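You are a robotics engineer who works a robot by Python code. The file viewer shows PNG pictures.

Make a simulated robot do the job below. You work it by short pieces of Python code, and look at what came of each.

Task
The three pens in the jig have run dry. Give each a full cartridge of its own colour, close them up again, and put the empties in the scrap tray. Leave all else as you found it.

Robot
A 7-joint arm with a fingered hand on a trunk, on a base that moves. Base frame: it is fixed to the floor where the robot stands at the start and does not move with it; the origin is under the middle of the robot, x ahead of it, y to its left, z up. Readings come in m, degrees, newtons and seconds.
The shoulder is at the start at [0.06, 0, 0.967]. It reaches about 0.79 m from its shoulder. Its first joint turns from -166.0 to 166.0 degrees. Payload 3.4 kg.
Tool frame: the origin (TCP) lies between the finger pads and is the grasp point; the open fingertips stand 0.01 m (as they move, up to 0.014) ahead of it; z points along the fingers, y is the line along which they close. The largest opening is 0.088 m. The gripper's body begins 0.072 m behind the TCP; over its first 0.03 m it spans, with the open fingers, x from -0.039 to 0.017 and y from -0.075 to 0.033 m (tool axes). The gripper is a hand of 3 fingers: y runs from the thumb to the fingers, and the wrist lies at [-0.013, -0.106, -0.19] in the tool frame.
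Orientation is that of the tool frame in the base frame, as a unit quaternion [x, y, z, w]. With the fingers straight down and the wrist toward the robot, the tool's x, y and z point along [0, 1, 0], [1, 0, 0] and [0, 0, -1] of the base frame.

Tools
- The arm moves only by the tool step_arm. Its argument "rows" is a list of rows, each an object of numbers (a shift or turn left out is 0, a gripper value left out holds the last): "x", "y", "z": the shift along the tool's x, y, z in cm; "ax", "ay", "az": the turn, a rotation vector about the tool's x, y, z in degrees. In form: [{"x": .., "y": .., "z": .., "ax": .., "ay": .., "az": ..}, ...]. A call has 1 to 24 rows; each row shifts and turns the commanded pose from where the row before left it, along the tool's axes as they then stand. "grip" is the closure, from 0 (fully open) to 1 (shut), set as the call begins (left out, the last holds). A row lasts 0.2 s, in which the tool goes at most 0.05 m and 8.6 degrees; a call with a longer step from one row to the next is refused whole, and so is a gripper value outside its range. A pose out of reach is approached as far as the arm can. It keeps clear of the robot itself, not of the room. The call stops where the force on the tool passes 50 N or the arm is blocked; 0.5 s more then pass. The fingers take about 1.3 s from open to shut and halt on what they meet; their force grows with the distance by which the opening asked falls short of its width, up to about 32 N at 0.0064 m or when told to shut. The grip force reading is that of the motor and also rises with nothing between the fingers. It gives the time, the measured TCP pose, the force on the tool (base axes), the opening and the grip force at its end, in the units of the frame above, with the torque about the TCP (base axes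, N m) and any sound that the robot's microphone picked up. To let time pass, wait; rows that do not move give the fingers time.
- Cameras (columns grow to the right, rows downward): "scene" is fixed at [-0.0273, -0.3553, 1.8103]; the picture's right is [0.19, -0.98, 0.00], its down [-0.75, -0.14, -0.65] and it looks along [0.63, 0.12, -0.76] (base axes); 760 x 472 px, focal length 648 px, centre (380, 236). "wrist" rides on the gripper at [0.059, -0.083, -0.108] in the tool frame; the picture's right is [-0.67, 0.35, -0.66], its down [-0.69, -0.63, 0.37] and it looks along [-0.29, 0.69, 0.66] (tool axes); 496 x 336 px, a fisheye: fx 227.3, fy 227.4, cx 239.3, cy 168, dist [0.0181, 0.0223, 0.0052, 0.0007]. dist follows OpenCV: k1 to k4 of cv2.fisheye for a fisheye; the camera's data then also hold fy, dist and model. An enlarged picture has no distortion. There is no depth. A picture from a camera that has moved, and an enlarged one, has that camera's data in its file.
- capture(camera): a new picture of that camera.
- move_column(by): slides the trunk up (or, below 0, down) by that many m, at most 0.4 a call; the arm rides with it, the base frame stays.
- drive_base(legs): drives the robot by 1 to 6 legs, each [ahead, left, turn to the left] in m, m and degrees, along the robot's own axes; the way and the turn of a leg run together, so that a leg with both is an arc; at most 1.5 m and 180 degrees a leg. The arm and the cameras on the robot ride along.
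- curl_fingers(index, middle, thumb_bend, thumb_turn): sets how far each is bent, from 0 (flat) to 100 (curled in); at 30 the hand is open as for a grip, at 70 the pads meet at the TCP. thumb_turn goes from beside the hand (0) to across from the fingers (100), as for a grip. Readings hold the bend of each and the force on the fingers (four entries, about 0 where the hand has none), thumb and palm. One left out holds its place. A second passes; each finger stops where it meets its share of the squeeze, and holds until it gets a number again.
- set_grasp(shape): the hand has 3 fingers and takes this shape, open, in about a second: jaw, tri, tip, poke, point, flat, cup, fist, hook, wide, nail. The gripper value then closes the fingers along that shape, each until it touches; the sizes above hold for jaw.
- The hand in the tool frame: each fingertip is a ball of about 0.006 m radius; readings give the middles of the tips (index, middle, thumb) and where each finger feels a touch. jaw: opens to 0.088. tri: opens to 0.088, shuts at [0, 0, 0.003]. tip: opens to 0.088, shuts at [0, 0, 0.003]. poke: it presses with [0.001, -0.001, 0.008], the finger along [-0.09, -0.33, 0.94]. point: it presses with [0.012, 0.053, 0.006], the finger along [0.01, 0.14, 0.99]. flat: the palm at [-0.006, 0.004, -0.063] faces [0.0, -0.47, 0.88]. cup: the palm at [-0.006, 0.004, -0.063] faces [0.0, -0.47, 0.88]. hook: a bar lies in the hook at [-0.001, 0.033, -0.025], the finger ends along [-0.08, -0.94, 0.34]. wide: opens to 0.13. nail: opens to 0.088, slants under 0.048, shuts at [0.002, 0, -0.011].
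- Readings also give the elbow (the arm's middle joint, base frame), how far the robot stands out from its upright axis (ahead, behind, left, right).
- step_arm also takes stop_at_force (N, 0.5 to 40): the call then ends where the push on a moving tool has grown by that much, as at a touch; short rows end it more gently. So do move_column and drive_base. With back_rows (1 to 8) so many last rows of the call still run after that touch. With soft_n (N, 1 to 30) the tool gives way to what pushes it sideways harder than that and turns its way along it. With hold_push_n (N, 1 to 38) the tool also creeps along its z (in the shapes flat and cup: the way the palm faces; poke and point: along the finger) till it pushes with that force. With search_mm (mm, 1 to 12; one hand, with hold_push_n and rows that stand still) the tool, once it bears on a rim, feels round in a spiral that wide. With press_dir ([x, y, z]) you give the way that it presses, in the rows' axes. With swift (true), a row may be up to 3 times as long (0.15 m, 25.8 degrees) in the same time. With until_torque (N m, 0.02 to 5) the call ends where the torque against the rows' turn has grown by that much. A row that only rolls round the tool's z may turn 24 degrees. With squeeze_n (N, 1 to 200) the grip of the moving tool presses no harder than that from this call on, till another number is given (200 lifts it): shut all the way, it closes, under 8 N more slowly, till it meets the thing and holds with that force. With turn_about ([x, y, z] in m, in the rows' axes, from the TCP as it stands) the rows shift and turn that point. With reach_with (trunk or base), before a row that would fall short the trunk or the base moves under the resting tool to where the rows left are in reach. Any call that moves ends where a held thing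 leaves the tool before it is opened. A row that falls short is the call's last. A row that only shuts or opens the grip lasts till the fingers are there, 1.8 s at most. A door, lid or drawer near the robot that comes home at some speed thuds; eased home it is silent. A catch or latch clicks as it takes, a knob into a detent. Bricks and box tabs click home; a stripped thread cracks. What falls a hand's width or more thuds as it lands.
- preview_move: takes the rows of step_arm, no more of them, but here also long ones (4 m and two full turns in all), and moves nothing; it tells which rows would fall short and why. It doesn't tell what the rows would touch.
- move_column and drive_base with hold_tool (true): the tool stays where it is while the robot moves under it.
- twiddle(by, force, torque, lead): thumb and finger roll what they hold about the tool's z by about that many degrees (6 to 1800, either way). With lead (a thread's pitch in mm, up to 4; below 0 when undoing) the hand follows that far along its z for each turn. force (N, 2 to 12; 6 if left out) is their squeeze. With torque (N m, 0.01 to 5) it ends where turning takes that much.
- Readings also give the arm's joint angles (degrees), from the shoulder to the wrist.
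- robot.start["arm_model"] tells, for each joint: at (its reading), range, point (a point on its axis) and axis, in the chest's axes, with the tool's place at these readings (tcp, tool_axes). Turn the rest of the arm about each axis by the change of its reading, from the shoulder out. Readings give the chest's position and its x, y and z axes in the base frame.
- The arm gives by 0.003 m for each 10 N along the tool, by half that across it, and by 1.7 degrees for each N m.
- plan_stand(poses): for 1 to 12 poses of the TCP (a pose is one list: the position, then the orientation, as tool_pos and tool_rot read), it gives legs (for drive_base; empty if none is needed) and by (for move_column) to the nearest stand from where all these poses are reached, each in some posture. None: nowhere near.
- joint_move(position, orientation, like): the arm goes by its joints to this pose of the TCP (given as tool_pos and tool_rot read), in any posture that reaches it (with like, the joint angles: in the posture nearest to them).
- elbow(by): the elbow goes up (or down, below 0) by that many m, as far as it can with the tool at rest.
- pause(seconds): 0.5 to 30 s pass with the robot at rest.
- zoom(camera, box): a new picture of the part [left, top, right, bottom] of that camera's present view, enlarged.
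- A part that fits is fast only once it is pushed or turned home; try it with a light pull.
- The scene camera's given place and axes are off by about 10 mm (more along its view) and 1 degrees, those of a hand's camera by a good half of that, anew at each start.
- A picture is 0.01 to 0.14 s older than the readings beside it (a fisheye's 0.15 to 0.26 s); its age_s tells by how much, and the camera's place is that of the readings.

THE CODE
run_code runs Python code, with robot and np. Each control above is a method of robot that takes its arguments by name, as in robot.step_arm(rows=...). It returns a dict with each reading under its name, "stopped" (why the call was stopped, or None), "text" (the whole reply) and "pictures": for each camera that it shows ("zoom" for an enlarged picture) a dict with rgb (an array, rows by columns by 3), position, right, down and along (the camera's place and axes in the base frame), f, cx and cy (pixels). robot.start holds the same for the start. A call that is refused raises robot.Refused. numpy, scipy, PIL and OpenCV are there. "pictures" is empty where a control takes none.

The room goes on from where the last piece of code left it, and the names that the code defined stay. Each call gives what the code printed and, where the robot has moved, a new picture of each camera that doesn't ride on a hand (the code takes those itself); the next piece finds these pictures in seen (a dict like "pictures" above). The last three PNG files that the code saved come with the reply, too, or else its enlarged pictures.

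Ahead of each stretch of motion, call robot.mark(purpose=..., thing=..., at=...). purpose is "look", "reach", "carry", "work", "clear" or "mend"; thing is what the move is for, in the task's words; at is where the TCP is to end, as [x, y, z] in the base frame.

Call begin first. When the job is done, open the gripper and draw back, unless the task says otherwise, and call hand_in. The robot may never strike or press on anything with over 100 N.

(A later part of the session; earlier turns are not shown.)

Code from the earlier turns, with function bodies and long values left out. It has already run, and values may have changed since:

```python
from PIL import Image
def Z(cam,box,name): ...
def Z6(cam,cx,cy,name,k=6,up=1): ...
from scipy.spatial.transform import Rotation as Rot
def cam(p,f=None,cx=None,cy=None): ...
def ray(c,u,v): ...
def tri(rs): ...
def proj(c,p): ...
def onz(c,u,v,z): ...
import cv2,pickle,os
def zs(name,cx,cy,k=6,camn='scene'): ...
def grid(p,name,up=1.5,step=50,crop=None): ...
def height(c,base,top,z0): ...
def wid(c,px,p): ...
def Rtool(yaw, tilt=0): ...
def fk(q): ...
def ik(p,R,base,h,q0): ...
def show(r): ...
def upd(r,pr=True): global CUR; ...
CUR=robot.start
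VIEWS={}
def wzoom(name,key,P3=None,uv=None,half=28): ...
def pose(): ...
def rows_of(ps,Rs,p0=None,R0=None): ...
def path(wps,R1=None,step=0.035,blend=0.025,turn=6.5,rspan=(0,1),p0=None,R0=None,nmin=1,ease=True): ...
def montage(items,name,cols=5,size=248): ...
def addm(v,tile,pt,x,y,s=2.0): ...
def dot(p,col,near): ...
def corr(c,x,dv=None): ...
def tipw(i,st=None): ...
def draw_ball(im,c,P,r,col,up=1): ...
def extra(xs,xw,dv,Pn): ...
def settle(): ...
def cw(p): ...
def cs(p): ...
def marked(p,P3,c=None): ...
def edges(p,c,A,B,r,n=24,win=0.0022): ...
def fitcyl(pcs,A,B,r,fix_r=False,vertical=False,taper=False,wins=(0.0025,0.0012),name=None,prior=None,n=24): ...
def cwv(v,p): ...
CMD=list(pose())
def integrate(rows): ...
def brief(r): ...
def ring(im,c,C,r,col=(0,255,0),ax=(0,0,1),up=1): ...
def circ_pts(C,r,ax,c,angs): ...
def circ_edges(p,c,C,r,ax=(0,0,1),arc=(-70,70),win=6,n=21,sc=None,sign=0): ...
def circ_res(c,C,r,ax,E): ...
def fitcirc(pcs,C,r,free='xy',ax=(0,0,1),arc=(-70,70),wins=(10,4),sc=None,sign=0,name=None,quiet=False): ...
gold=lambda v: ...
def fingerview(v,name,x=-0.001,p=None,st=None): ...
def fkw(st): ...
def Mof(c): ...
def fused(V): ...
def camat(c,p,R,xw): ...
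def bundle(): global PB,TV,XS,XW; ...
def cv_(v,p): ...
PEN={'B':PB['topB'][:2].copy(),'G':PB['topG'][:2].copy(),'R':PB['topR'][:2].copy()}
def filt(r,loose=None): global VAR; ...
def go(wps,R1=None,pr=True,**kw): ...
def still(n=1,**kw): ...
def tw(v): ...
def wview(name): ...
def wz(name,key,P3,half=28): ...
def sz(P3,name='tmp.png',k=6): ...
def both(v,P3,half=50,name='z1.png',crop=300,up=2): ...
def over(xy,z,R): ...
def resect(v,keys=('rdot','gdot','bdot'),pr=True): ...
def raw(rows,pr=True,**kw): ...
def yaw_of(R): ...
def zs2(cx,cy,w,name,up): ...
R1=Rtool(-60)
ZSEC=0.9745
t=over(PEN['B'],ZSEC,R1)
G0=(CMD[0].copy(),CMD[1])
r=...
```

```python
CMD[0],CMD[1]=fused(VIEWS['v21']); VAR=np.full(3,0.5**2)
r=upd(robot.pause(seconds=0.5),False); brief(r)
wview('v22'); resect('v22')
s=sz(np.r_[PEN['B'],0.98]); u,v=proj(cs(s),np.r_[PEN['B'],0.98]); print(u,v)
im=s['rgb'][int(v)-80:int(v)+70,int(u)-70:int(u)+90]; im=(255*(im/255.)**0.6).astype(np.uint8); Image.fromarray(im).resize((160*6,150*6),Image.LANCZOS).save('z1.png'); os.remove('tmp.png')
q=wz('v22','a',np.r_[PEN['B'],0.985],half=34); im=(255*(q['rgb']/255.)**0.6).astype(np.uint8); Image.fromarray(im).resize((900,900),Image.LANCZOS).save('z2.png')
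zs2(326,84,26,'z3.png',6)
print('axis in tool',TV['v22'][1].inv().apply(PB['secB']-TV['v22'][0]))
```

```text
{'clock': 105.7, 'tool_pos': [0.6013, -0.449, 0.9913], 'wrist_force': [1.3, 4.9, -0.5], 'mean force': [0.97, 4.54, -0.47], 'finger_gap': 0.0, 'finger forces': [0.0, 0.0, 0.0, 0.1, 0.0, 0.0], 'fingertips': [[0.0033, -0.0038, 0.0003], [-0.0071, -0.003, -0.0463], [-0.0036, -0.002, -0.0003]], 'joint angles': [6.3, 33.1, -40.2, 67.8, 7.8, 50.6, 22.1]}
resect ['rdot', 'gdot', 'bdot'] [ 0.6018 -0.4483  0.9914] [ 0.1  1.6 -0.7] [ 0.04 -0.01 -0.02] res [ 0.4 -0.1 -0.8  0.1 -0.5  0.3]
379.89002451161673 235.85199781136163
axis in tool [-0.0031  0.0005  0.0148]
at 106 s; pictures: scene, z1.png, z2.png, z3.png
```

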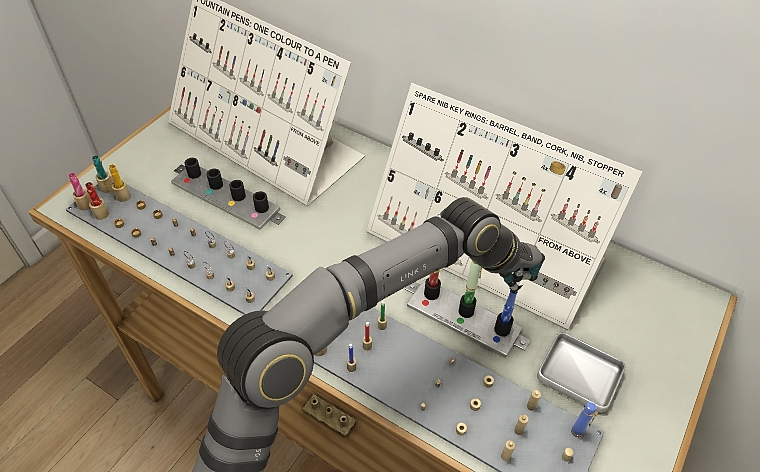

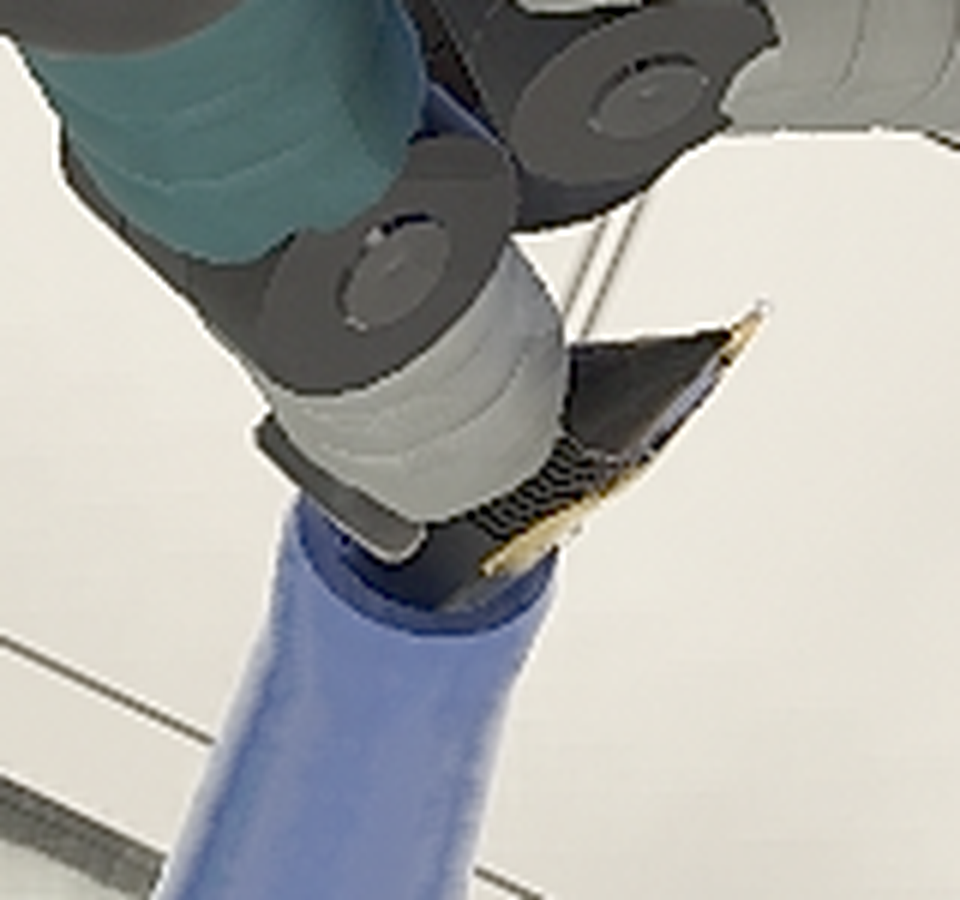

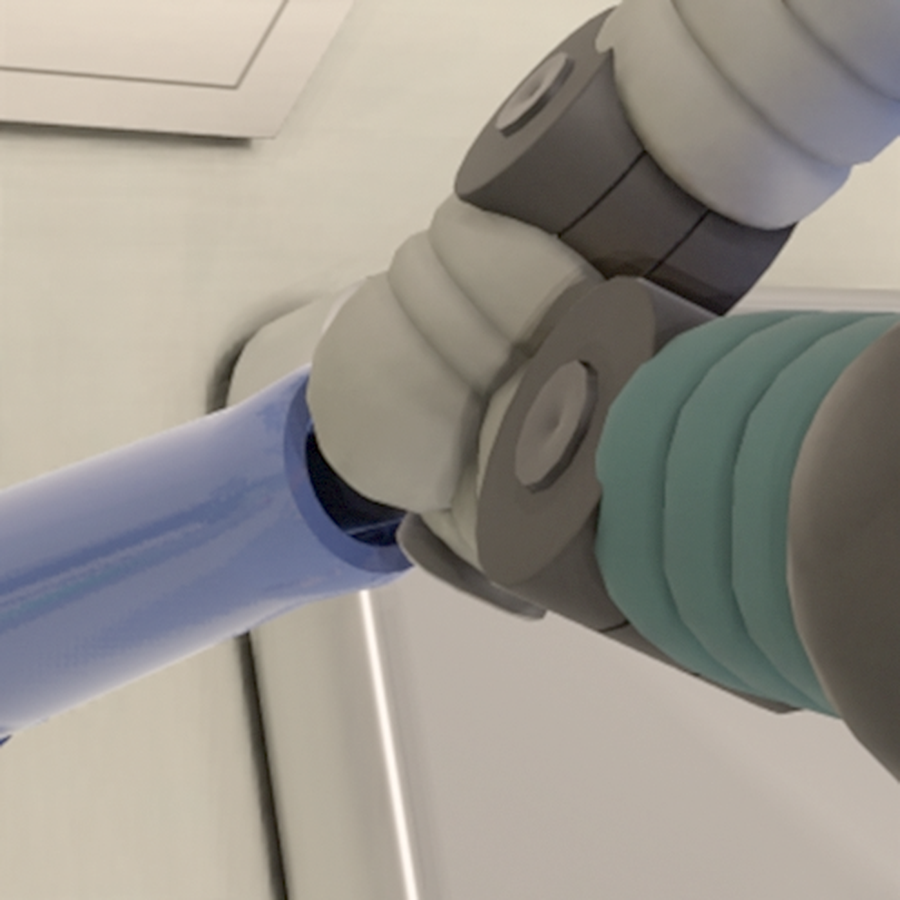

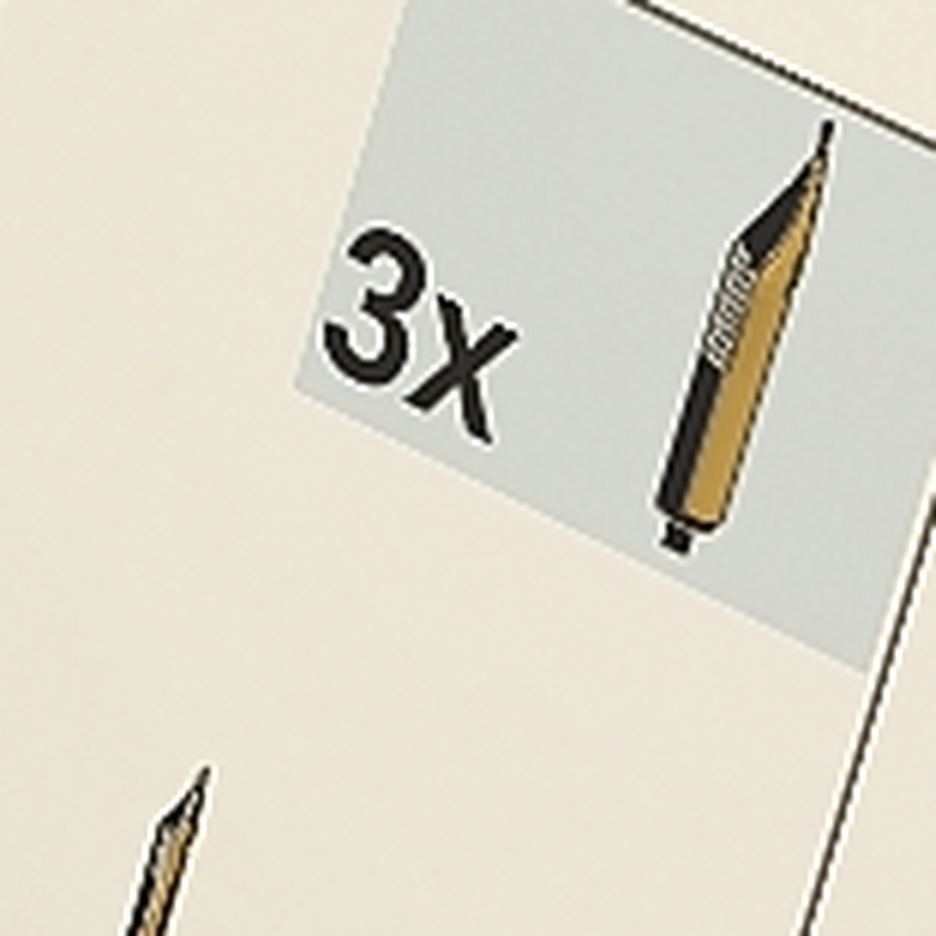

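```python
print(CUR['bend'])
robot.mark(purpose='mend',thing="the blue pen's nib",at=list(CMD[0]))
r=upd(robot.curl_fingers(thumb_bend=58),False); brief(r); print(r['bend'])
def nibview(v,P3=None,name='z1.png',half=34):
    P3=np.r_[PEN['B'],0.983] if P3 is None else np.array(P3)
    settle(); wview(v); s=sz(P3); os.remove('tmp.png'); u,vv=proj(cs(s),P3); x0,y0=int(u)-70,int(vv)-85
    a=(255*(s['rgb'][y0:y0+160,x0:x0+140]/255.)**0.7).astype(np.uint8)
    q=wz(v,'a',P3,half=half); b=(255*(q['rgb']/255.)**0.7).astype(np.uint8)
    Image.fromarray(np.hstack([cv2.resize(b,(800,800),interpolation=cv2.INTER_CUBIC),cv2.resize(a,(700,800),interpolation=cv2.INTER_CUBIC)])).save(name)
    VIEWS[v]['scene']=s; VIEWS[v]['crop']=(x0,y0,5); VIEWS[v]['up']=800; return q,s
q,s=nibview('v23')
```

```text
[73.0, 99.0, 70.0, 100.0]
{'clock': 106.9, 'tool_pos': [0.6014, -0.4506, 0.9917], 'wrist_force': [0.1, 0.6, -0.4], 'mean force': [0.3, 1.16, -0.27], 'finger_gap': 0.0008, 'finger forces': [0.0, 0.0, 0.1, 0.0, 0.0, 0.1], 'fingertips': [[0.0051, -0.0193, -0.0096], [-0.0074, -0.0023, -0.0487], [-0.0057, -0.021, 0.0022]], 'joint angles': [6.5, 33.2, -40.2, 67.7, 7.8, 50.6, 22.0]}
[80.0, 100.0, 57.0, 100.0]
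at 107 s; pictures: scene, z1.png
```

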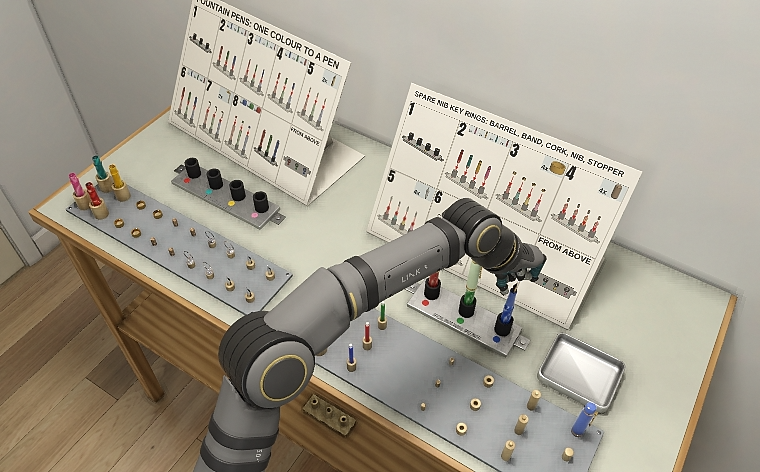

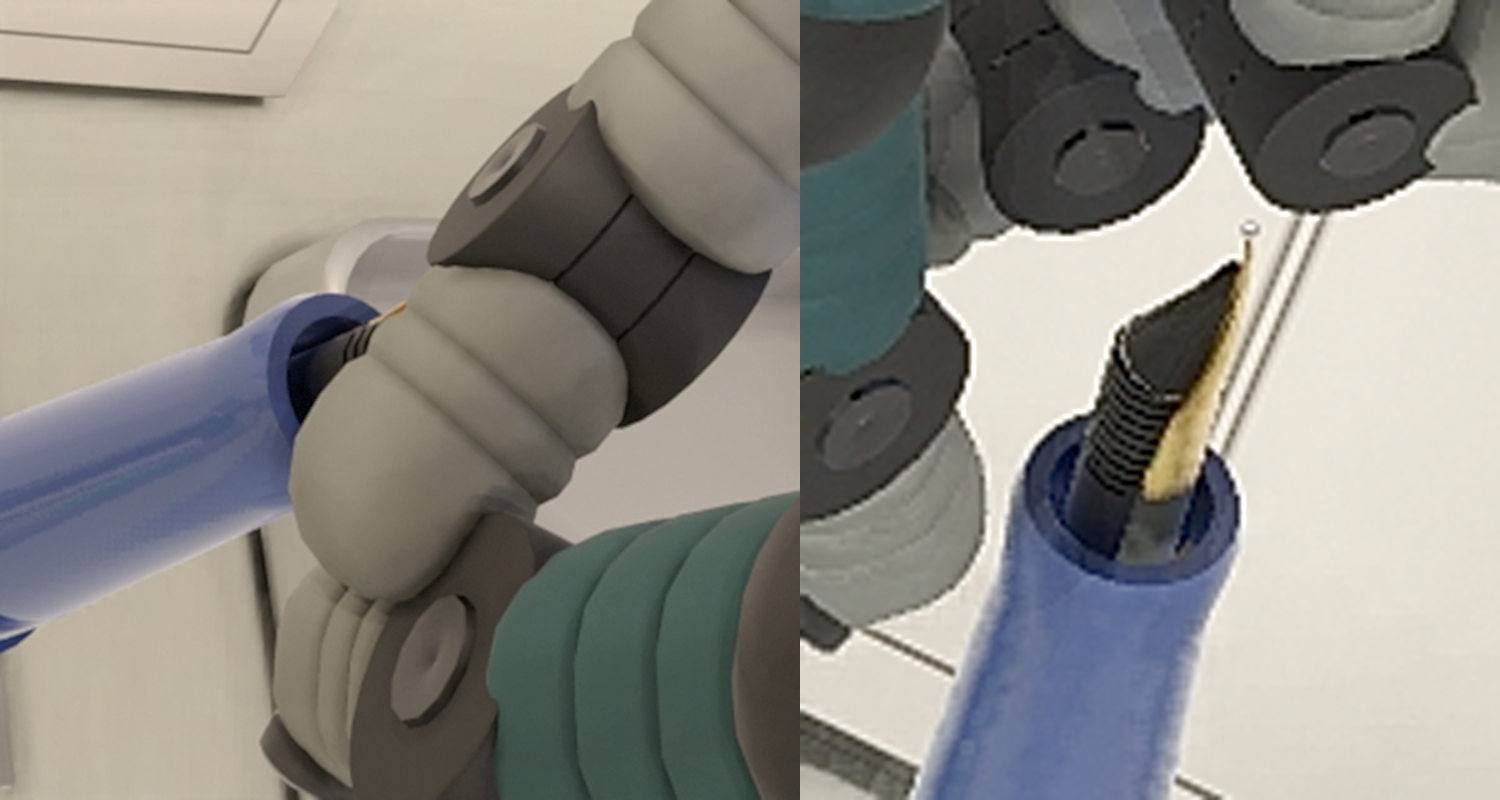

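```python
TV['v23']=fused(VIEWS['v23']); resect('v23'); CMD[0],CMD[1]=TV['v23'][0].copy(),TV['v23'][1]; VAR=np.full(3,0.4**2)
x0,y0,_=VIEWS['v23']['crop']; c=cs(s)
def zof(c,uv,xy):
    zs_=np.arange(0.9,1.05,0.0001); return zs_[np.argmin([abs(proj(c,np.r_[xy,z])[1]-uv[1]) for z in zs_])]
print('section top',zof(c,(x0+66.6-0.4,y0+99.4-0.4),PB['secB'][:2]),'nib tip',zof(c,(x0+90-0.4,y0+45.8-0.4),PB['nibB'][:2]))
robot.mark(purpose='mend',thing="the blue pen's nib",at=[*PEN['B'],0.990])
r=go([tw([0.003,0,-0.008]),np.r_[tw([0.003,0,0])[:2],1.014]],step=0.01)
r=still(1,grip=0.76)
R1=Rtool(-60); t=over(PEN['B'],0.990,R1)
r=go([t+[0,0,0.015],t],R1,step=0.008,blend=0.005)
q,s=nibview('v24'); resect('v24'); print('axis in tool',TV['v24'][1].inv().apply(PB['secB']-TV['v24'][0]))
```

```text
resect ['rdot', 'gdot', 'bdot'] [ 0.6009 -0.4507  0.9911] [-0.6  0.3 -0.3] [0.   0.02 0.  ] res [ 0.5  0.1 -0.5  0.1  0.   0.3]
section top 0.9769999999999915 nib tip 1.0029999999999886
{'clock': 108.3, 'tool_pos': [0.6039, -0.4481, 1.0136], 'wrist_force': [0.2, -0.3, 0.6], 'finger_gap': 0.0009, 'finger forces': [0.0, 0.0, 0.0, 0.1, 0.0, 0.0], 'fingertips': [[0.0051, -0.0193, -0.0096], [-0.0074, -0.0023, -0.0487], [-0.0042, -0.0215, 0.0017]], 'joint angles': [7.5, 33.6, -40.0, 62.6, 8.0, 55.0, 21.9]}
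  rows 4 est [ 0.6036 -0.4489  1.0139] reading-cmd [ 0.4  1.1 -0.4] [-0.15 -0.04 -0.  ]
{'clock': 109.1, 'tool_pos': [0.6039, -0.4481, 1.0137], 'wrist_force': [0.2, 0.0, -0.5], 'mean force': [0.14, 0.27, 0.1], 'finger_gap': 0.021, 'finger forces': [0.1, 0.1, 0.0, 0.1, 0.1, 0.0], 'fingertips': [[-0.0007, 0.015, 0.003], [-0.0072, -0.0033, -0.0397], [-0.0001, -0.0174, 0.0022]], 'joint angles': [7.5, 33.6, -40.0, 62.6, 8.0, 55.0, 21.9]}
{'clock': 110.8, 'tool_pos': [0.5996, -0.4519, 0.9897], 'wrist_force': [0.3, 0.9, 0.0], 'finger_gap': 0.0222, 'finger forces': [0.0, 0.0, 0.0, 0.0, 0.1, 0.1], 'fingertips': [[-0.0007, 0.015, 0.003], [-0.0072, -0.0033, -0.0397], [-0.0001, -0.0174, 0.0022]], 'joint angles': [7.0, 33.3, -39.8, 67.6, 7.8, 50.9, 21.7]}
  rows 5 est [ 0.5994 -0.4513  0.9899] reading-cmd [ 0.3 -0.9 -0.3] [ 0.19  0.17 -0.09]
resect ['rdot', 'gdot', 'bdot'] [ 0.5993 -0.451   0.9894] [-0.   0.7 -0.5] [ 0.01  0.   -0.01] res [ 0.5 -0.  -0.7  0.1 -0.3  0.2]
axis in tool [ 0.0006 -0.0004  0.0128]
at 111 s; pictures: scene, z1.png
```

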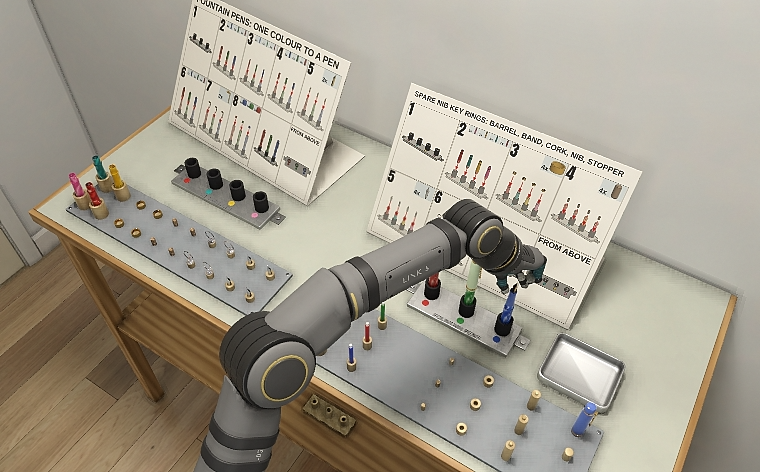

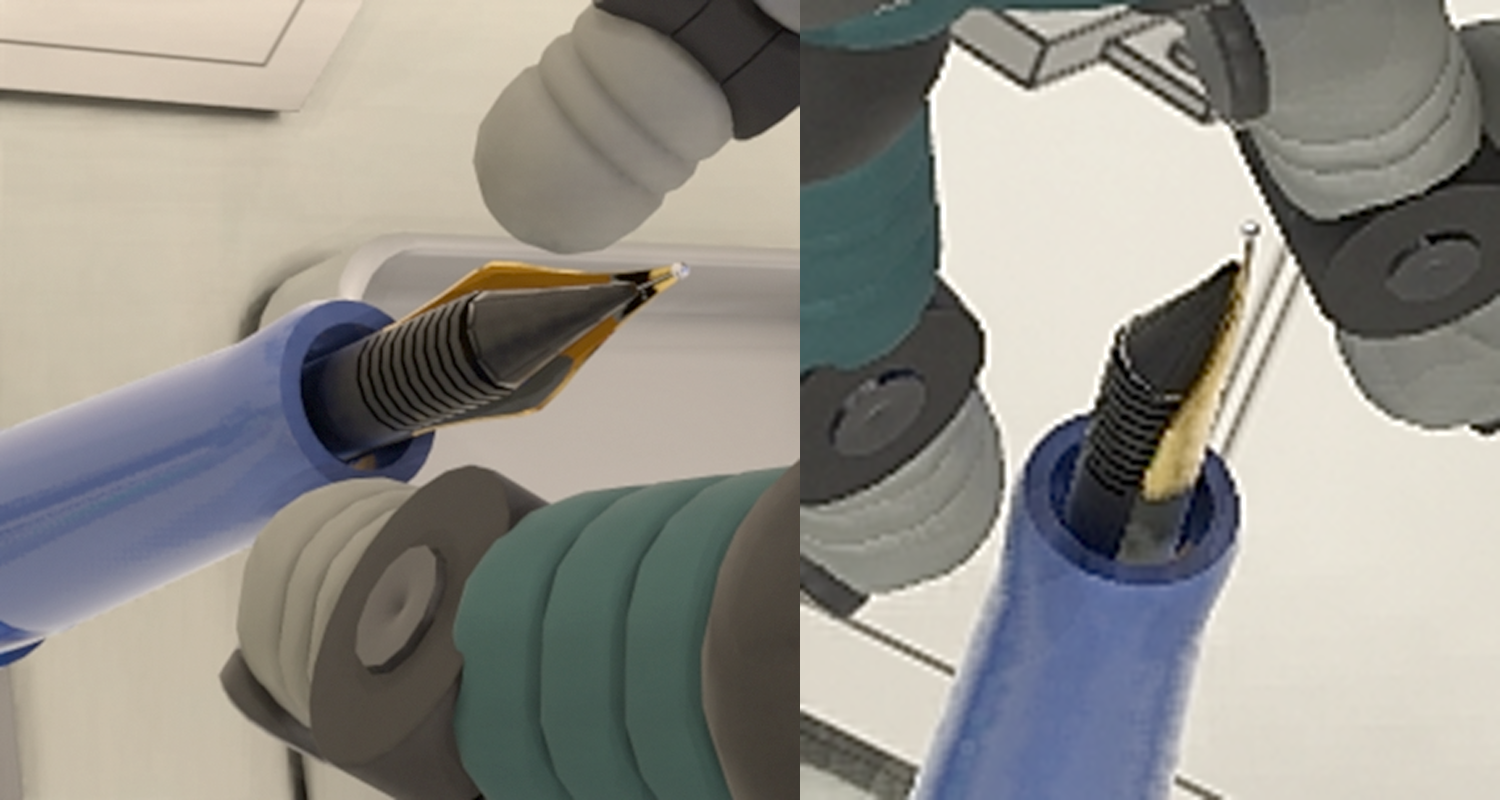

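```python
CMD[0]=(CMD[0]+TV['v24'][0])/2
robot.mark(purpose='mend',thing="the blue pen's nib",at=list(CMD[0]+[0,0,-0.004]))
r=still(1,grip=1,squeeze_n=10); print(r.get('touch'))
G0=(CMD[0].copy(),CMD[1])
if np.linalg.norm(r['wrist_force'][:2])<3 and min(r['finger forces'][0],r['finger forces'][4])>6:
    for i in range(2):
        r=raw([{'z':0.15}]*2+[{},{}],stop_at_force=10); print(r.get('touch'))
        if r.get('heard') or r['stopped']: break
q,s=nibview('v25')
```

```text
{'clock': 112.6, 'tool_pos': [0.5996, -0.452, 0.9896], 'wrist_force': [-0.4, -0.1, -0.4], 'mean force': [0.09, 0.1, 0.08], 'finger_gap': 0.0055, 'finger forces': [8.5, 0.0, 0.0, 0.0, 8.4, 0.0], 'fingertips': [[0.0001, 0.0065, 0.0028], [-0.0068, -0.003, -0.0449], [-0.0002, -0.0069, 0.0019]], 'joint angles': [7.0, 33.3, -39.8, 67.6, 7.8, 50.9, 21.6]}
[[0.0017, 0.0029, 0.0032], None, [0.0004, -0.0027, 0.0021]]
{'clock': 113.9, 'tool_pos': [0.5992, -0.4518, 0.9866], 'wrist_force': [-0.9, -0.9, 2.0], 'mean force': [-0.29, -0.1, 1.82], 'finger_gap': 0.0047, 'finger forces': [8.8, 0.1, 0.0, 0.0, 8.7, 0.1], 'fingertips': [[0.0001, 0.0065, 0.0028], [-0.0077, -0.0017, -0.0489], [-0.0002, -0.0069, 0.0019]], 'heard': 'snap', 'joint angles': [6.8, 33.3, -39.8, 68.1, 7.7, 50.3, 21.8]}
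  moment [0.02, 0.0, -0.05] yaw -60.1 cmd yaw -60.0 reading-cmd [-0.1 -0.7 -0.1]
[[0.0011, 0.0028, 0.0032], None, [0.0014, -0.0028, 0.0025]]
at 114 s; pictures: scene, z1.png
```

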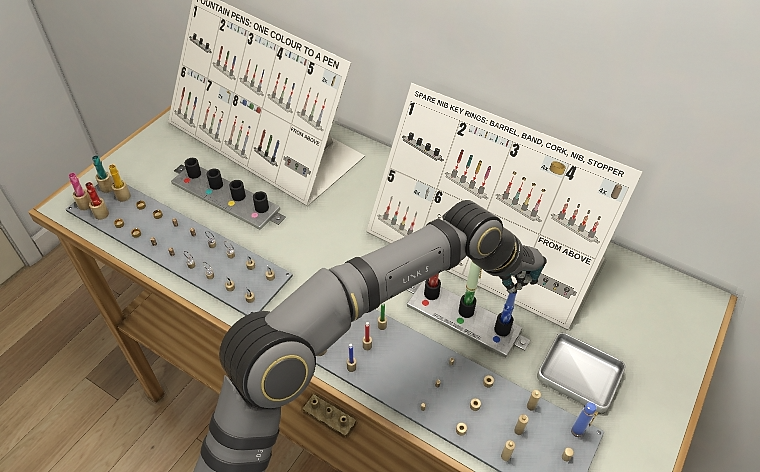

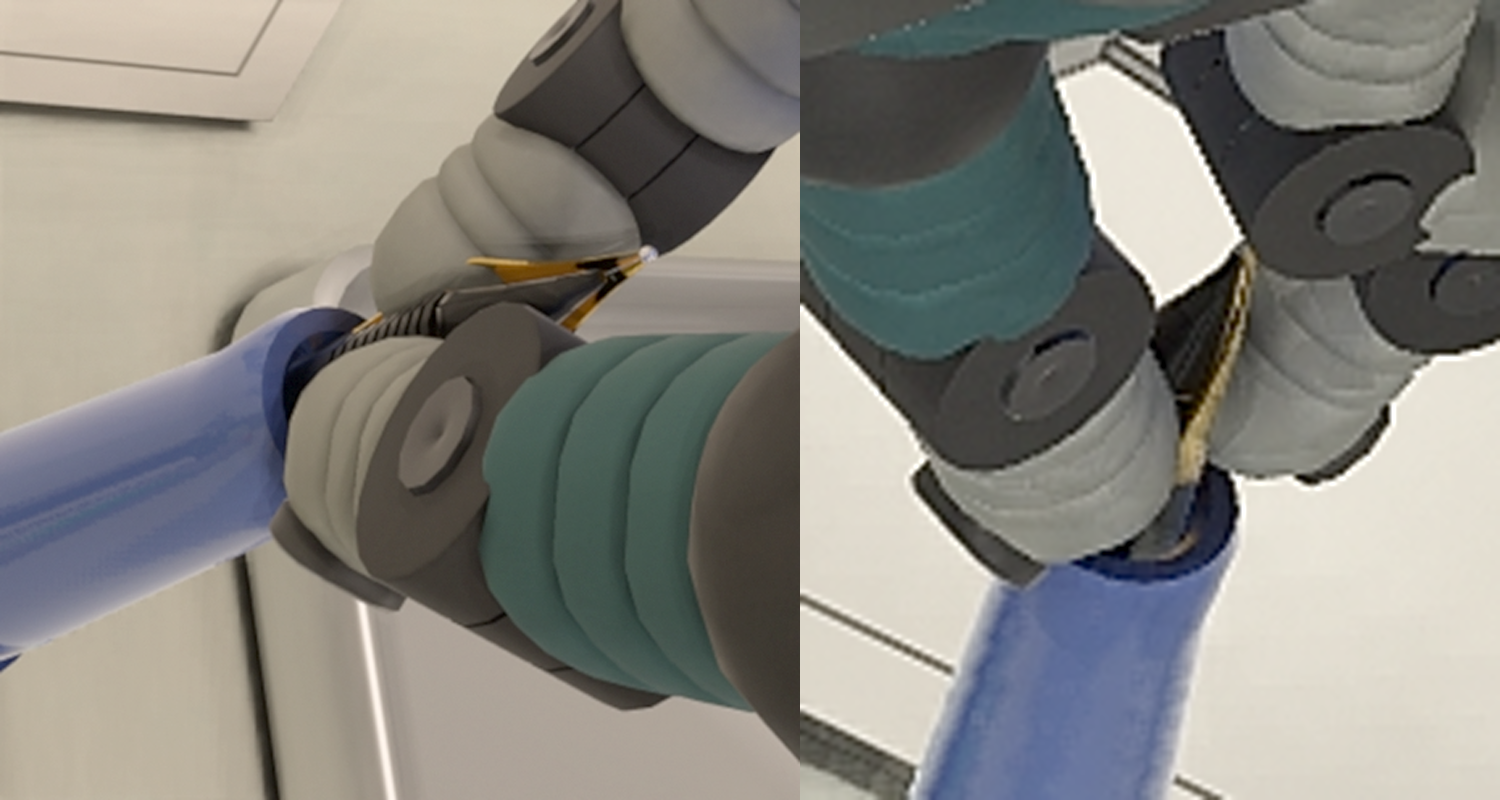

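```python
CP=np.array([0.0004,-0.0005,0.0027])
def Rt(yaw,lean=0): return Rtool(yaw)*Rot.from_rotvec([0,np.radians(lean),0])
def at(P3,R): return np.array(P3,float)-R.apply(CP)
RS=Rt(-60,9); ZC=0.9655
t=at([*PEN['B'],ZC],RS)
robot.mark(purpose='mend',thing="the blue pen's grip section",at=list(t))
r=go([t+[0,0,0.012],t],RS,grip=0.75,head=1,step=0.005,turn=4.5,rspan=(0,0.45),ease=False,stop_at_force=2.5)
q,s=nibview('v26',half=44); resect('v26'); T=TV['v26']; print('axis at the contact height, in tool',T[1].inv().apply(np.r_[PEN['B'],ZC]-T[0]))
```

```text
{'clock': 116.6, 'tool_pos': [0.5987, -0.4519, 0.9683], 'wrist_force': [0.6, -0.5, -0.8], 'finger_gap': 0.0234, 'finger forces': [0.0, 0.0, 0.0, 0.0, 0.0, 0.0], 'fingertips': [[-0.0003, 0.0171, 0.0029], [-0.0074, -0.0038, -0.0401], [-0.0002, -0.0174, 0.0015]], 'joint angles': [10.1, 29.1, -35.9, 77.1, 14.5, 41.2, 18.6]}
  rows 6 est [ 0.599  -0.4513  0.9682] reading-cmd [-0.4 -0.8  0.2] [ 0.   -0.14 -0.01]
resect ['rdot', 'gdot', 'bdot'] [ 0.5988 -0.4513  0.9686] [-0.3  0.2  0.3] [ 0.01  0.01 -0.  ] res [-0.1 -0.2 -0.4  0.   0.6  0.2]
axis at the contact height, in tool [ 0.0006 -0.0006  0.0032]
at 117 s; pictures: scene, z1.png
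```

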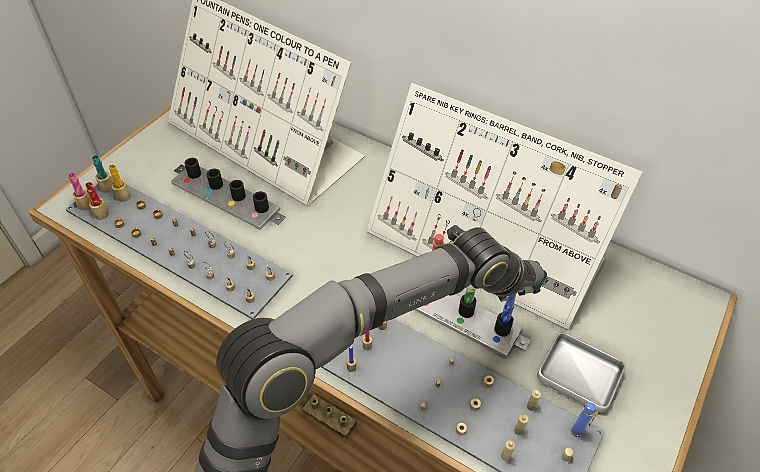

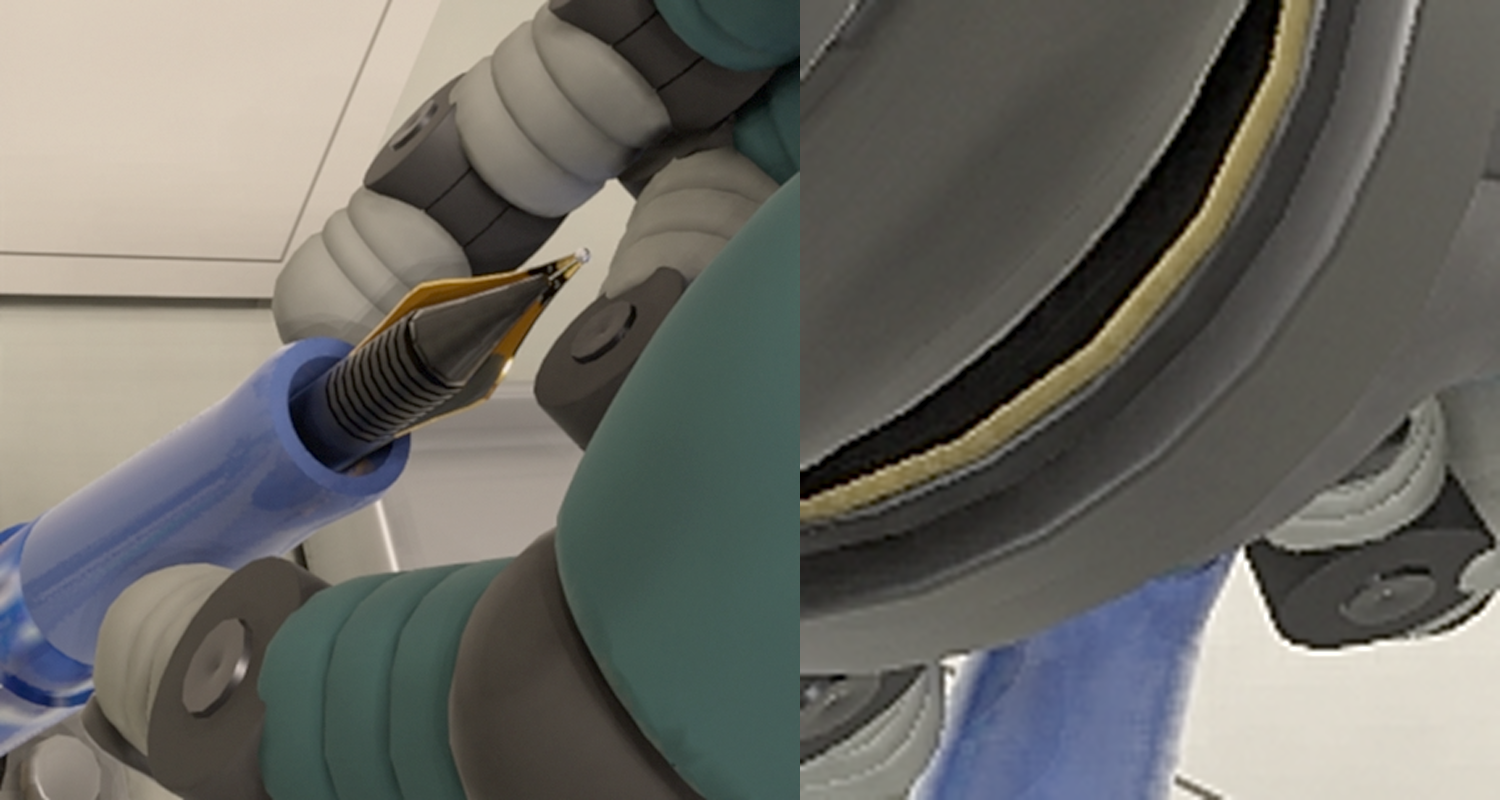

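```python
CMD[0]=(CMD[0]+TV['v26'][0])/2
def up_rows(dz,n):
    d=CMD[1].inv().apply([0,0,dz/n])*100; return [dict(x=float(d[0]),y=float(d[1]),z=float(d[2]))]*n
robot.mark(purpose='work',thing="the blue pen's grip section",at=list(CMD[0]+[0,0,0.015]))
r=still(1,grip=1,squeeze_n=28); print(r.get('touch'))
G0=(CMD[0].copy(),CMD[1]); q0_,s0_=nibview('v27',P3=np.r_[PEN['B'],0.965],name='z1.png',half=44)
last=0
if np.linalg.norm(r['wrist_force'][:2])<4 and min(r['finger forces'][0],r['finger forces'][4])>20:
    for dz,n in [(0.008,3),(0.0025,1),(0.0025,1),(0.0025,1),(0.0025,1)]:
        r=raw(up_rows(dz,n)+[{},{}]); F=-r['mean force'][2] if r.get('mean force') else -r['wrist_force'][2]
        if r.get('heard'): r=still(1,grip=1,squeeze_n=10); break
        if r['stopped'] or F<last+1.2 or F>24: break
        last=F
q,s=nibview('v28',P3=np.r_[PEN['B'],0.965],name='z2.png',half=44)
```

```text
{'clock': 118.2, 'tool_pos': [0.5988, -0.4519, 0.9678], 'wrist_force': [0.0, -0.1, 0.3], 'mean force': [-0.01, 0.03, 0.15], 'finger_gap': 0.0079, 'finger forces': [25.9, 0.1, 0.0, 0.0, 25.7, 0.0], 'fingertips': [[0.0016, 0.0072, 0.0028], [-0.0071, -0.0024, -0.0455], [-0.0003, -0.0092, 0.002]], 'joint angles': [10.0, 29.1, -35.9, 77.1, 14.5, 41.1, 18.6]}
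[[0.0009, 0.0062, 0.0032], None, [0.0, -0.0053, 0.0018]]
{'clock': 119.3, 'tool_pos': [0.5993, -0.4529, 0.9702], 'wrist_force': [-0.4, 2.1, -13.0], 'mean force': [-1.54, 2.37, -12.23], 'finger_gap': 0.0075, 'finger forces': [22.1, 0.0, 0.1, 0.2, 24.5, 0.0], 'fingertips': [[0.0016, 0.0072, 0.0028], [-0.0066, -0.0024, -0.0489], [-0.0006, -0.01, 0.0011]], 'joint angles': [10.3, 29.2, -35.9, 76.4, 14.5, 42.0, 18.6]}
  moment [-0.04, -0.01, -0.01] yaw -60.1 cmd yaw -60.0 reading-cmd [ 0.4 -1.6 -6.2]
{'clock': 120.6, 'tool_pos': [0.5988, -0.4522, 0.9778], 'wrist_force': [-0.9, -0.2, -0.5], 'mean force': [-0.16, 0.17, -0.17], 'finger_gap': 0.0079, 'finger forces': [27.2, 0.0, 0.0, 0.0, 26.9, 0.1], 'fingertips': [[0.0016, 0.0072, 0.0028], [-0.0066, -0.0024, -0.0489], [0.0003, -0.0089, 0.0018]], 'heard': 'pop', 'joint angles': [10.3, 29.0, -36.0, 75.3, 14.4, 43.0, 18.7]}
  moment [-0.02, -0.02, -0.02] yaw -60.0 cmd yaw -60.0 reading-cmd [-0.1 -0.9 -1.1]
{'clock': 121.4, 'tool_pos': [0.5986, -0.4521, 0.9773], 'wrist_force': [-0.6, -0.2, 0.4], 'mean force': [0.15, 0.06, -0.17], 'finger_gap': 0.008, 'finger forces': [12.3, 0.1, 0.0, 0.0, 11.8, 0.0], 'fingertips': [[0.0009, 0.0086, 0.0023], [-0.0066, -0.0024, -0.0489], [0.0019, -0.0087, 0.0014]], 'joint angles': [10.3, 29.0, -36.0, 75.5, 14.3, 42.9, 18.7]}
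at 122 s; pictures: scene, z1.png, z2.png
```

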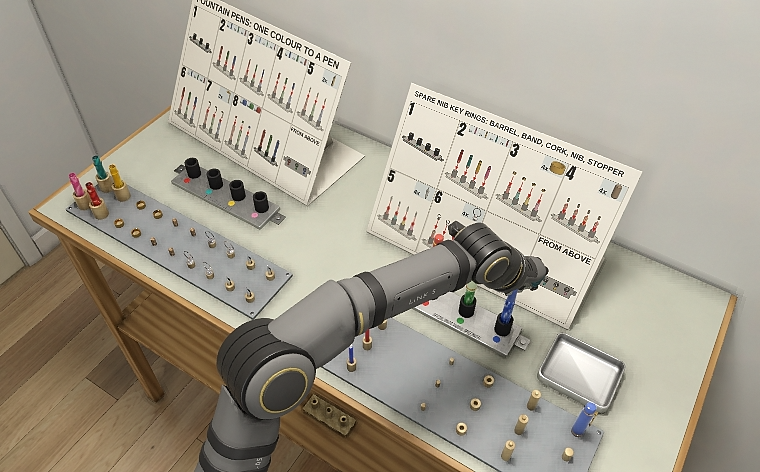

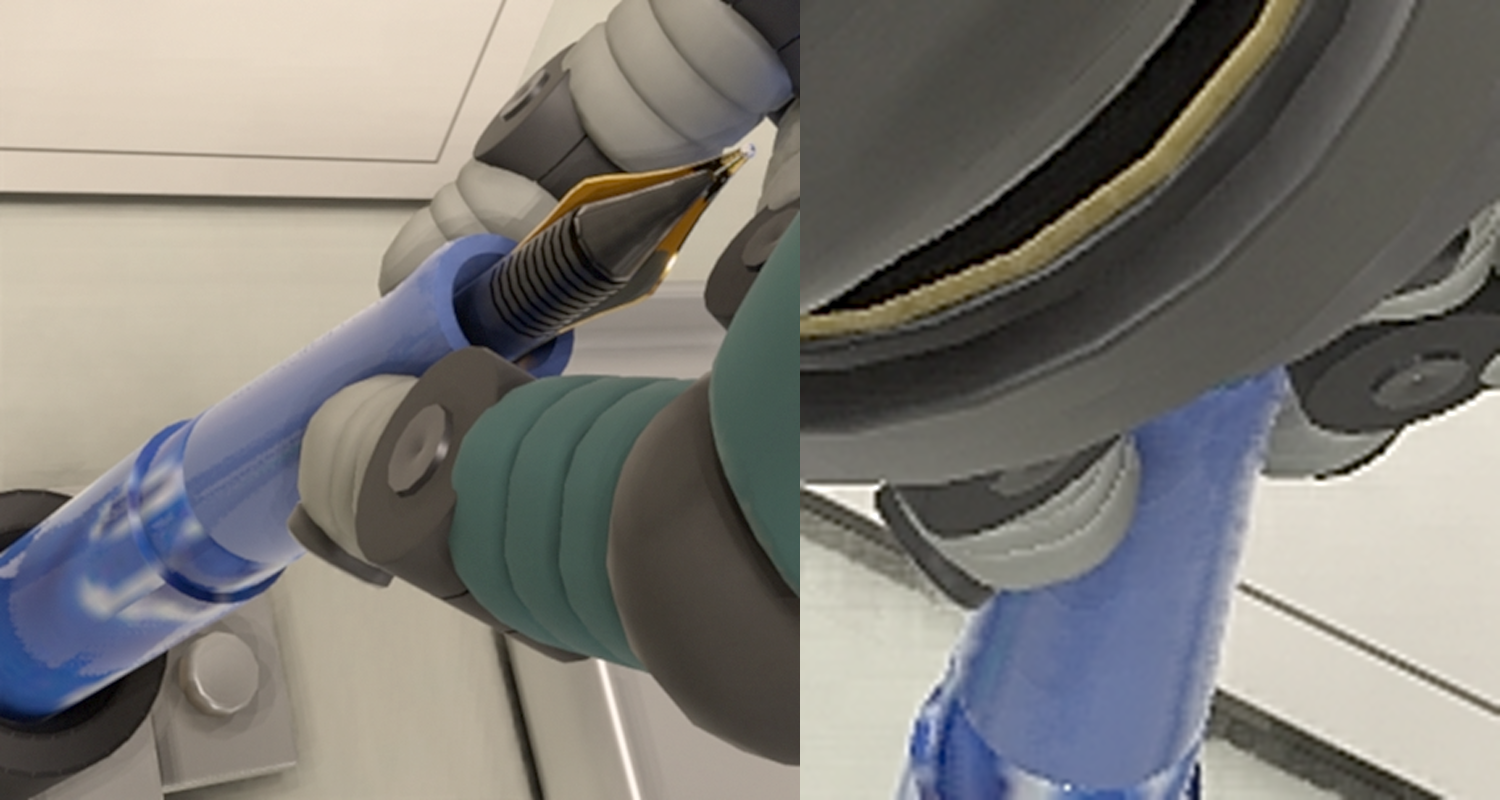

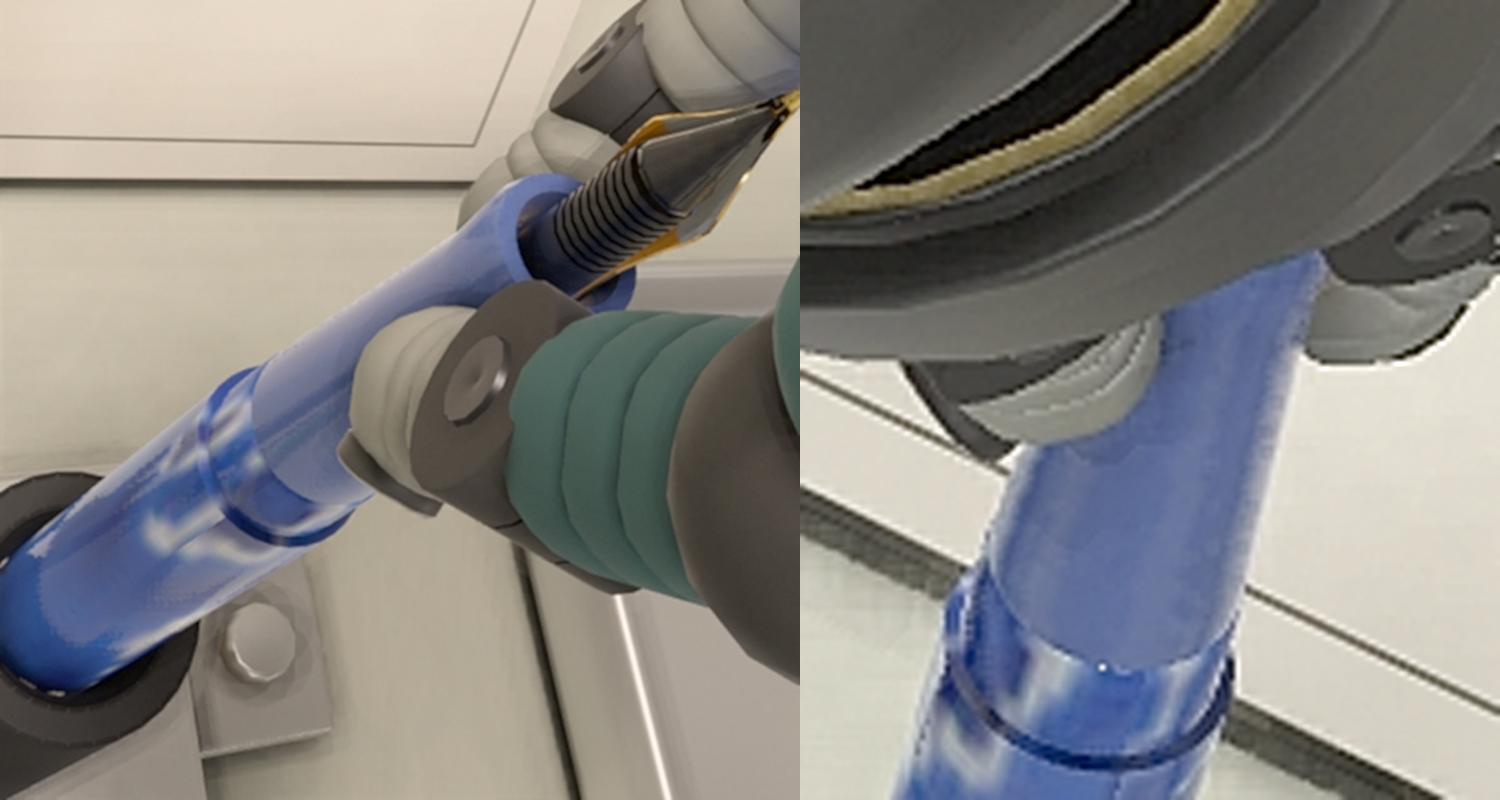

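```python
robot.mark(purpose='mend',thing="the blue pen",at=list(G0[0]))
r=raw(up_rows(-0.0105,4)+up_rows(-0.004,2)+[{}],grip=1,squeeze_n=20,stop_at_force=10)
print(CMD[0]-G0[0])
q,s=both('v29',np.r_[PEN['B'],0.94])
```

```text
{'clock': 123.2, 'tool_pos': [0.5979, -0.4505, 0.9668], 'wrist_force': [-0.3, -0.4, 8.0], 'finger_gap': 0.0082, 'finger forces': [19.3, 0.0, 0.0, 0.0, 18.5, 0.1], 'fingertips': [[0.0012, 0.0083, 0.0026], [-0.0066, -0.0024, -0.0489], [0.0024, -0.0097, 0.0017]], 'joint angles': [10.0, 29.0, -35.8, 77.8, 14.5, 40.3, 18.6]}
  moment [-0.03, -0.02, -0.03] yaw -59.9 cmd yaw -60.0 reading-cmd [-1.   0.8  2.4]
[ 0.     0.    -0.004]
at 123 s; pictures: scene, z1.png
```

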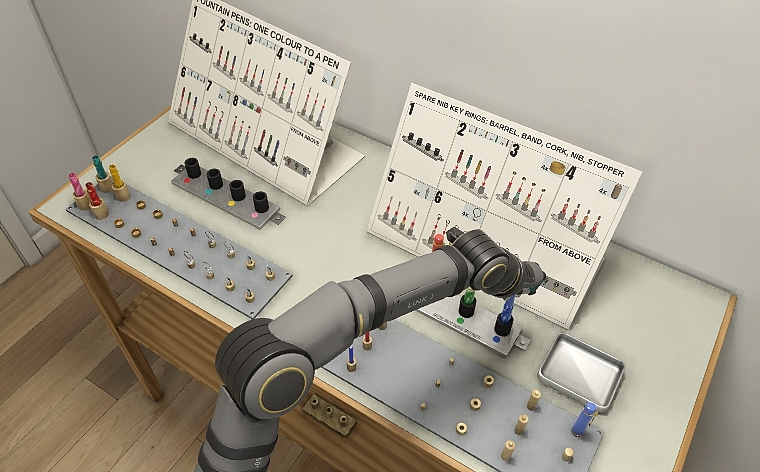

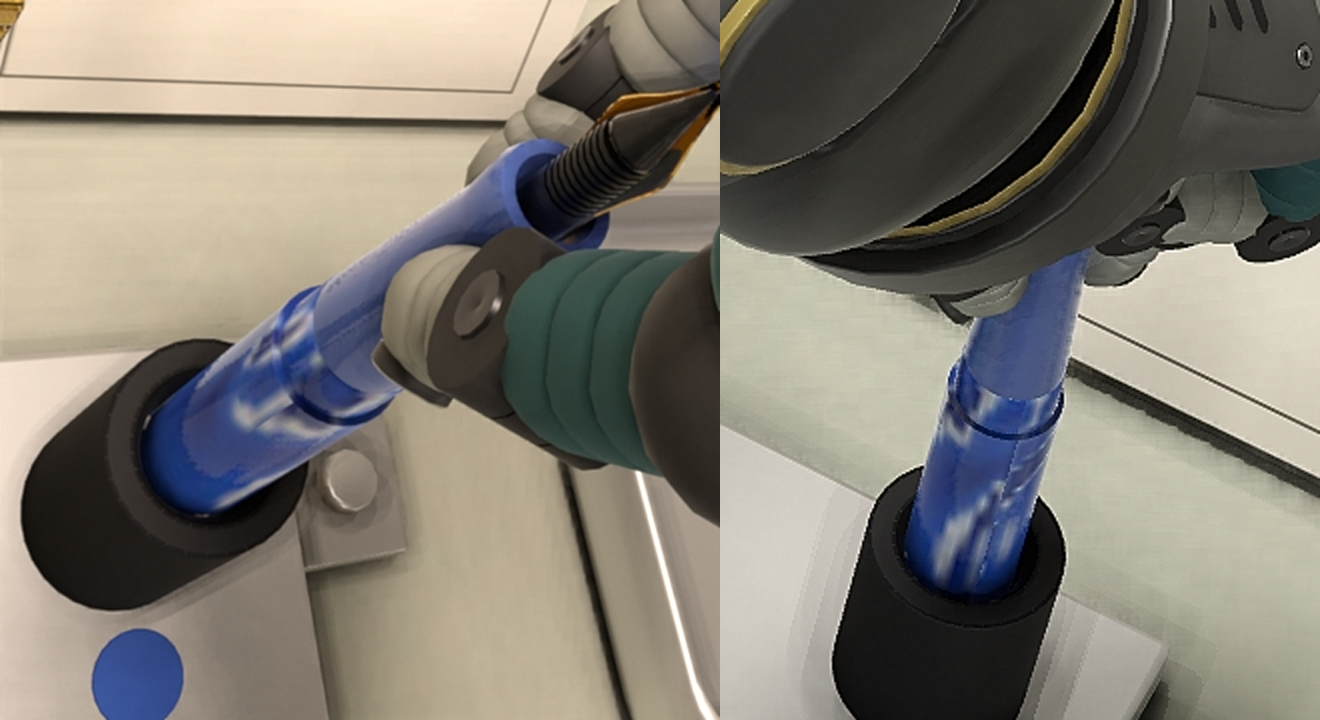

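```python
for i in range(4):
    r=raw(up_rows(-0.0015,1)+[{},{}],grip=1,squeeze_n=26) if i==0 else raw(up_rows(-0.0015,1)+[{},{}])
    if r.get('heard') or r['stopped'] or r['wrist_force'][2]>18: break
print(CMD[0]-G0[0])
q,s=both('v30',np.r_[PEN['B'],0.94])
```

```text
{'clock': 124.1, 'tool_pos': [0.5983, -0.4504, 0.9666], 'wrist_force': [-0.3, -0.5, 7.7], 'mean force': [-0.06, -0.4, 7.31], 'finger_gap': 0.0072, 'finger forces': [25.9, 0.0, 0.0, 0.0, 25.5, 0.0], 'fingertips': [[0.0012, 0.0083, 0.0026], [-0.0066, -0.0024, -0.0489], [0.001, -0.0088, 0.0021]], 'joint angles': [9.9, 29.0, -35.8, 77.8, 14.4, 40.3, 18.7]}
  moment [-0.03, 0.0, -0.01] yaw -59.9 cmd yaw -60.0 reading-cmd [-0.6  0.9  3.7]
{'clock': 124.8, 'tool_pos': [0.5974, -0.4504, 0.9663], 'wrist_force': [0.3, -0.4, 10.6], 'mean force': [0.47, -0.47, 9.17], 'finger_gap': 0.0071, 'finger forces': [26.3, 0.1, 0.0, 0.0, 25.9, 0.0], 'fingertips': [[0.0012, 0.0083, 0.0026], [-0.0066, -0.0024, -0.0489], [-0.0009, -0.0087, 0.0023]], 'joint angles': [9.9, 28.9, -35.8, 78.1, 14.4, 40.1, 18.6]}
  moment [-0.02, -0.05, -0.05] yaw -60.0 cmd yaw -60.0 reading-cmd [-1.5  0.9  4.9]
{'clock': 125.5, 'tool_pos': [0.5981, -0.4512, 0.9657], 'wrist_force': [-0.4, -0.6, 10.3], 'mean force': [0.0, -0.01, 10.8], 'finger_gap': 0.0071, 'finger forces': [26.5, 0.1, 0.1, 0.1, 26.2, 0.0], 'fingertips': [[0.0012, 0.0083, 0.0026], [-0.0066, -0.0024, -0.0489], [-0.0008, -0.0096, 0.0019]], 'joint angles': [9.9, 28.9, -35.8, 78.1, 14.5, 40.0, 18.7]}
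  moment [-0.02, 0.0, 0.01] yaw -59.9 cmd yaw -60.0 reading-cmd [-0.8  0.1  5.8]
{'clock': 126.2, 'tool_pos': [0.5972, -0.4519, 0.9646], 'wrist_force': [-0.4, -0.2, 14.0], 'mean force': [-0.15, 0.3, 13.14], 'finger_gap': 0.0071, 'finger forces': [27.5, 0.1, 0.0, 0.0, 27.3, 0.0], 'fingertips': [[0.0012, 0.0083, 0.0026], [-0.0066, -0.0024, -0.0489], [-0.0008, -0.0096, 0.0019]], 'joint angles': [10.1, 29.1, -35.7, 78.0, 14.6, 39.8, 18.6]}
  moment [0.03, -0.01, 0.04] yaw -59.9 cmd yaw -60.0 reading-cmd [-1.7 -0.6  6.2]
[ 0.    0.   -0.01]
at 126 s; pictures: scene, z1.png
```

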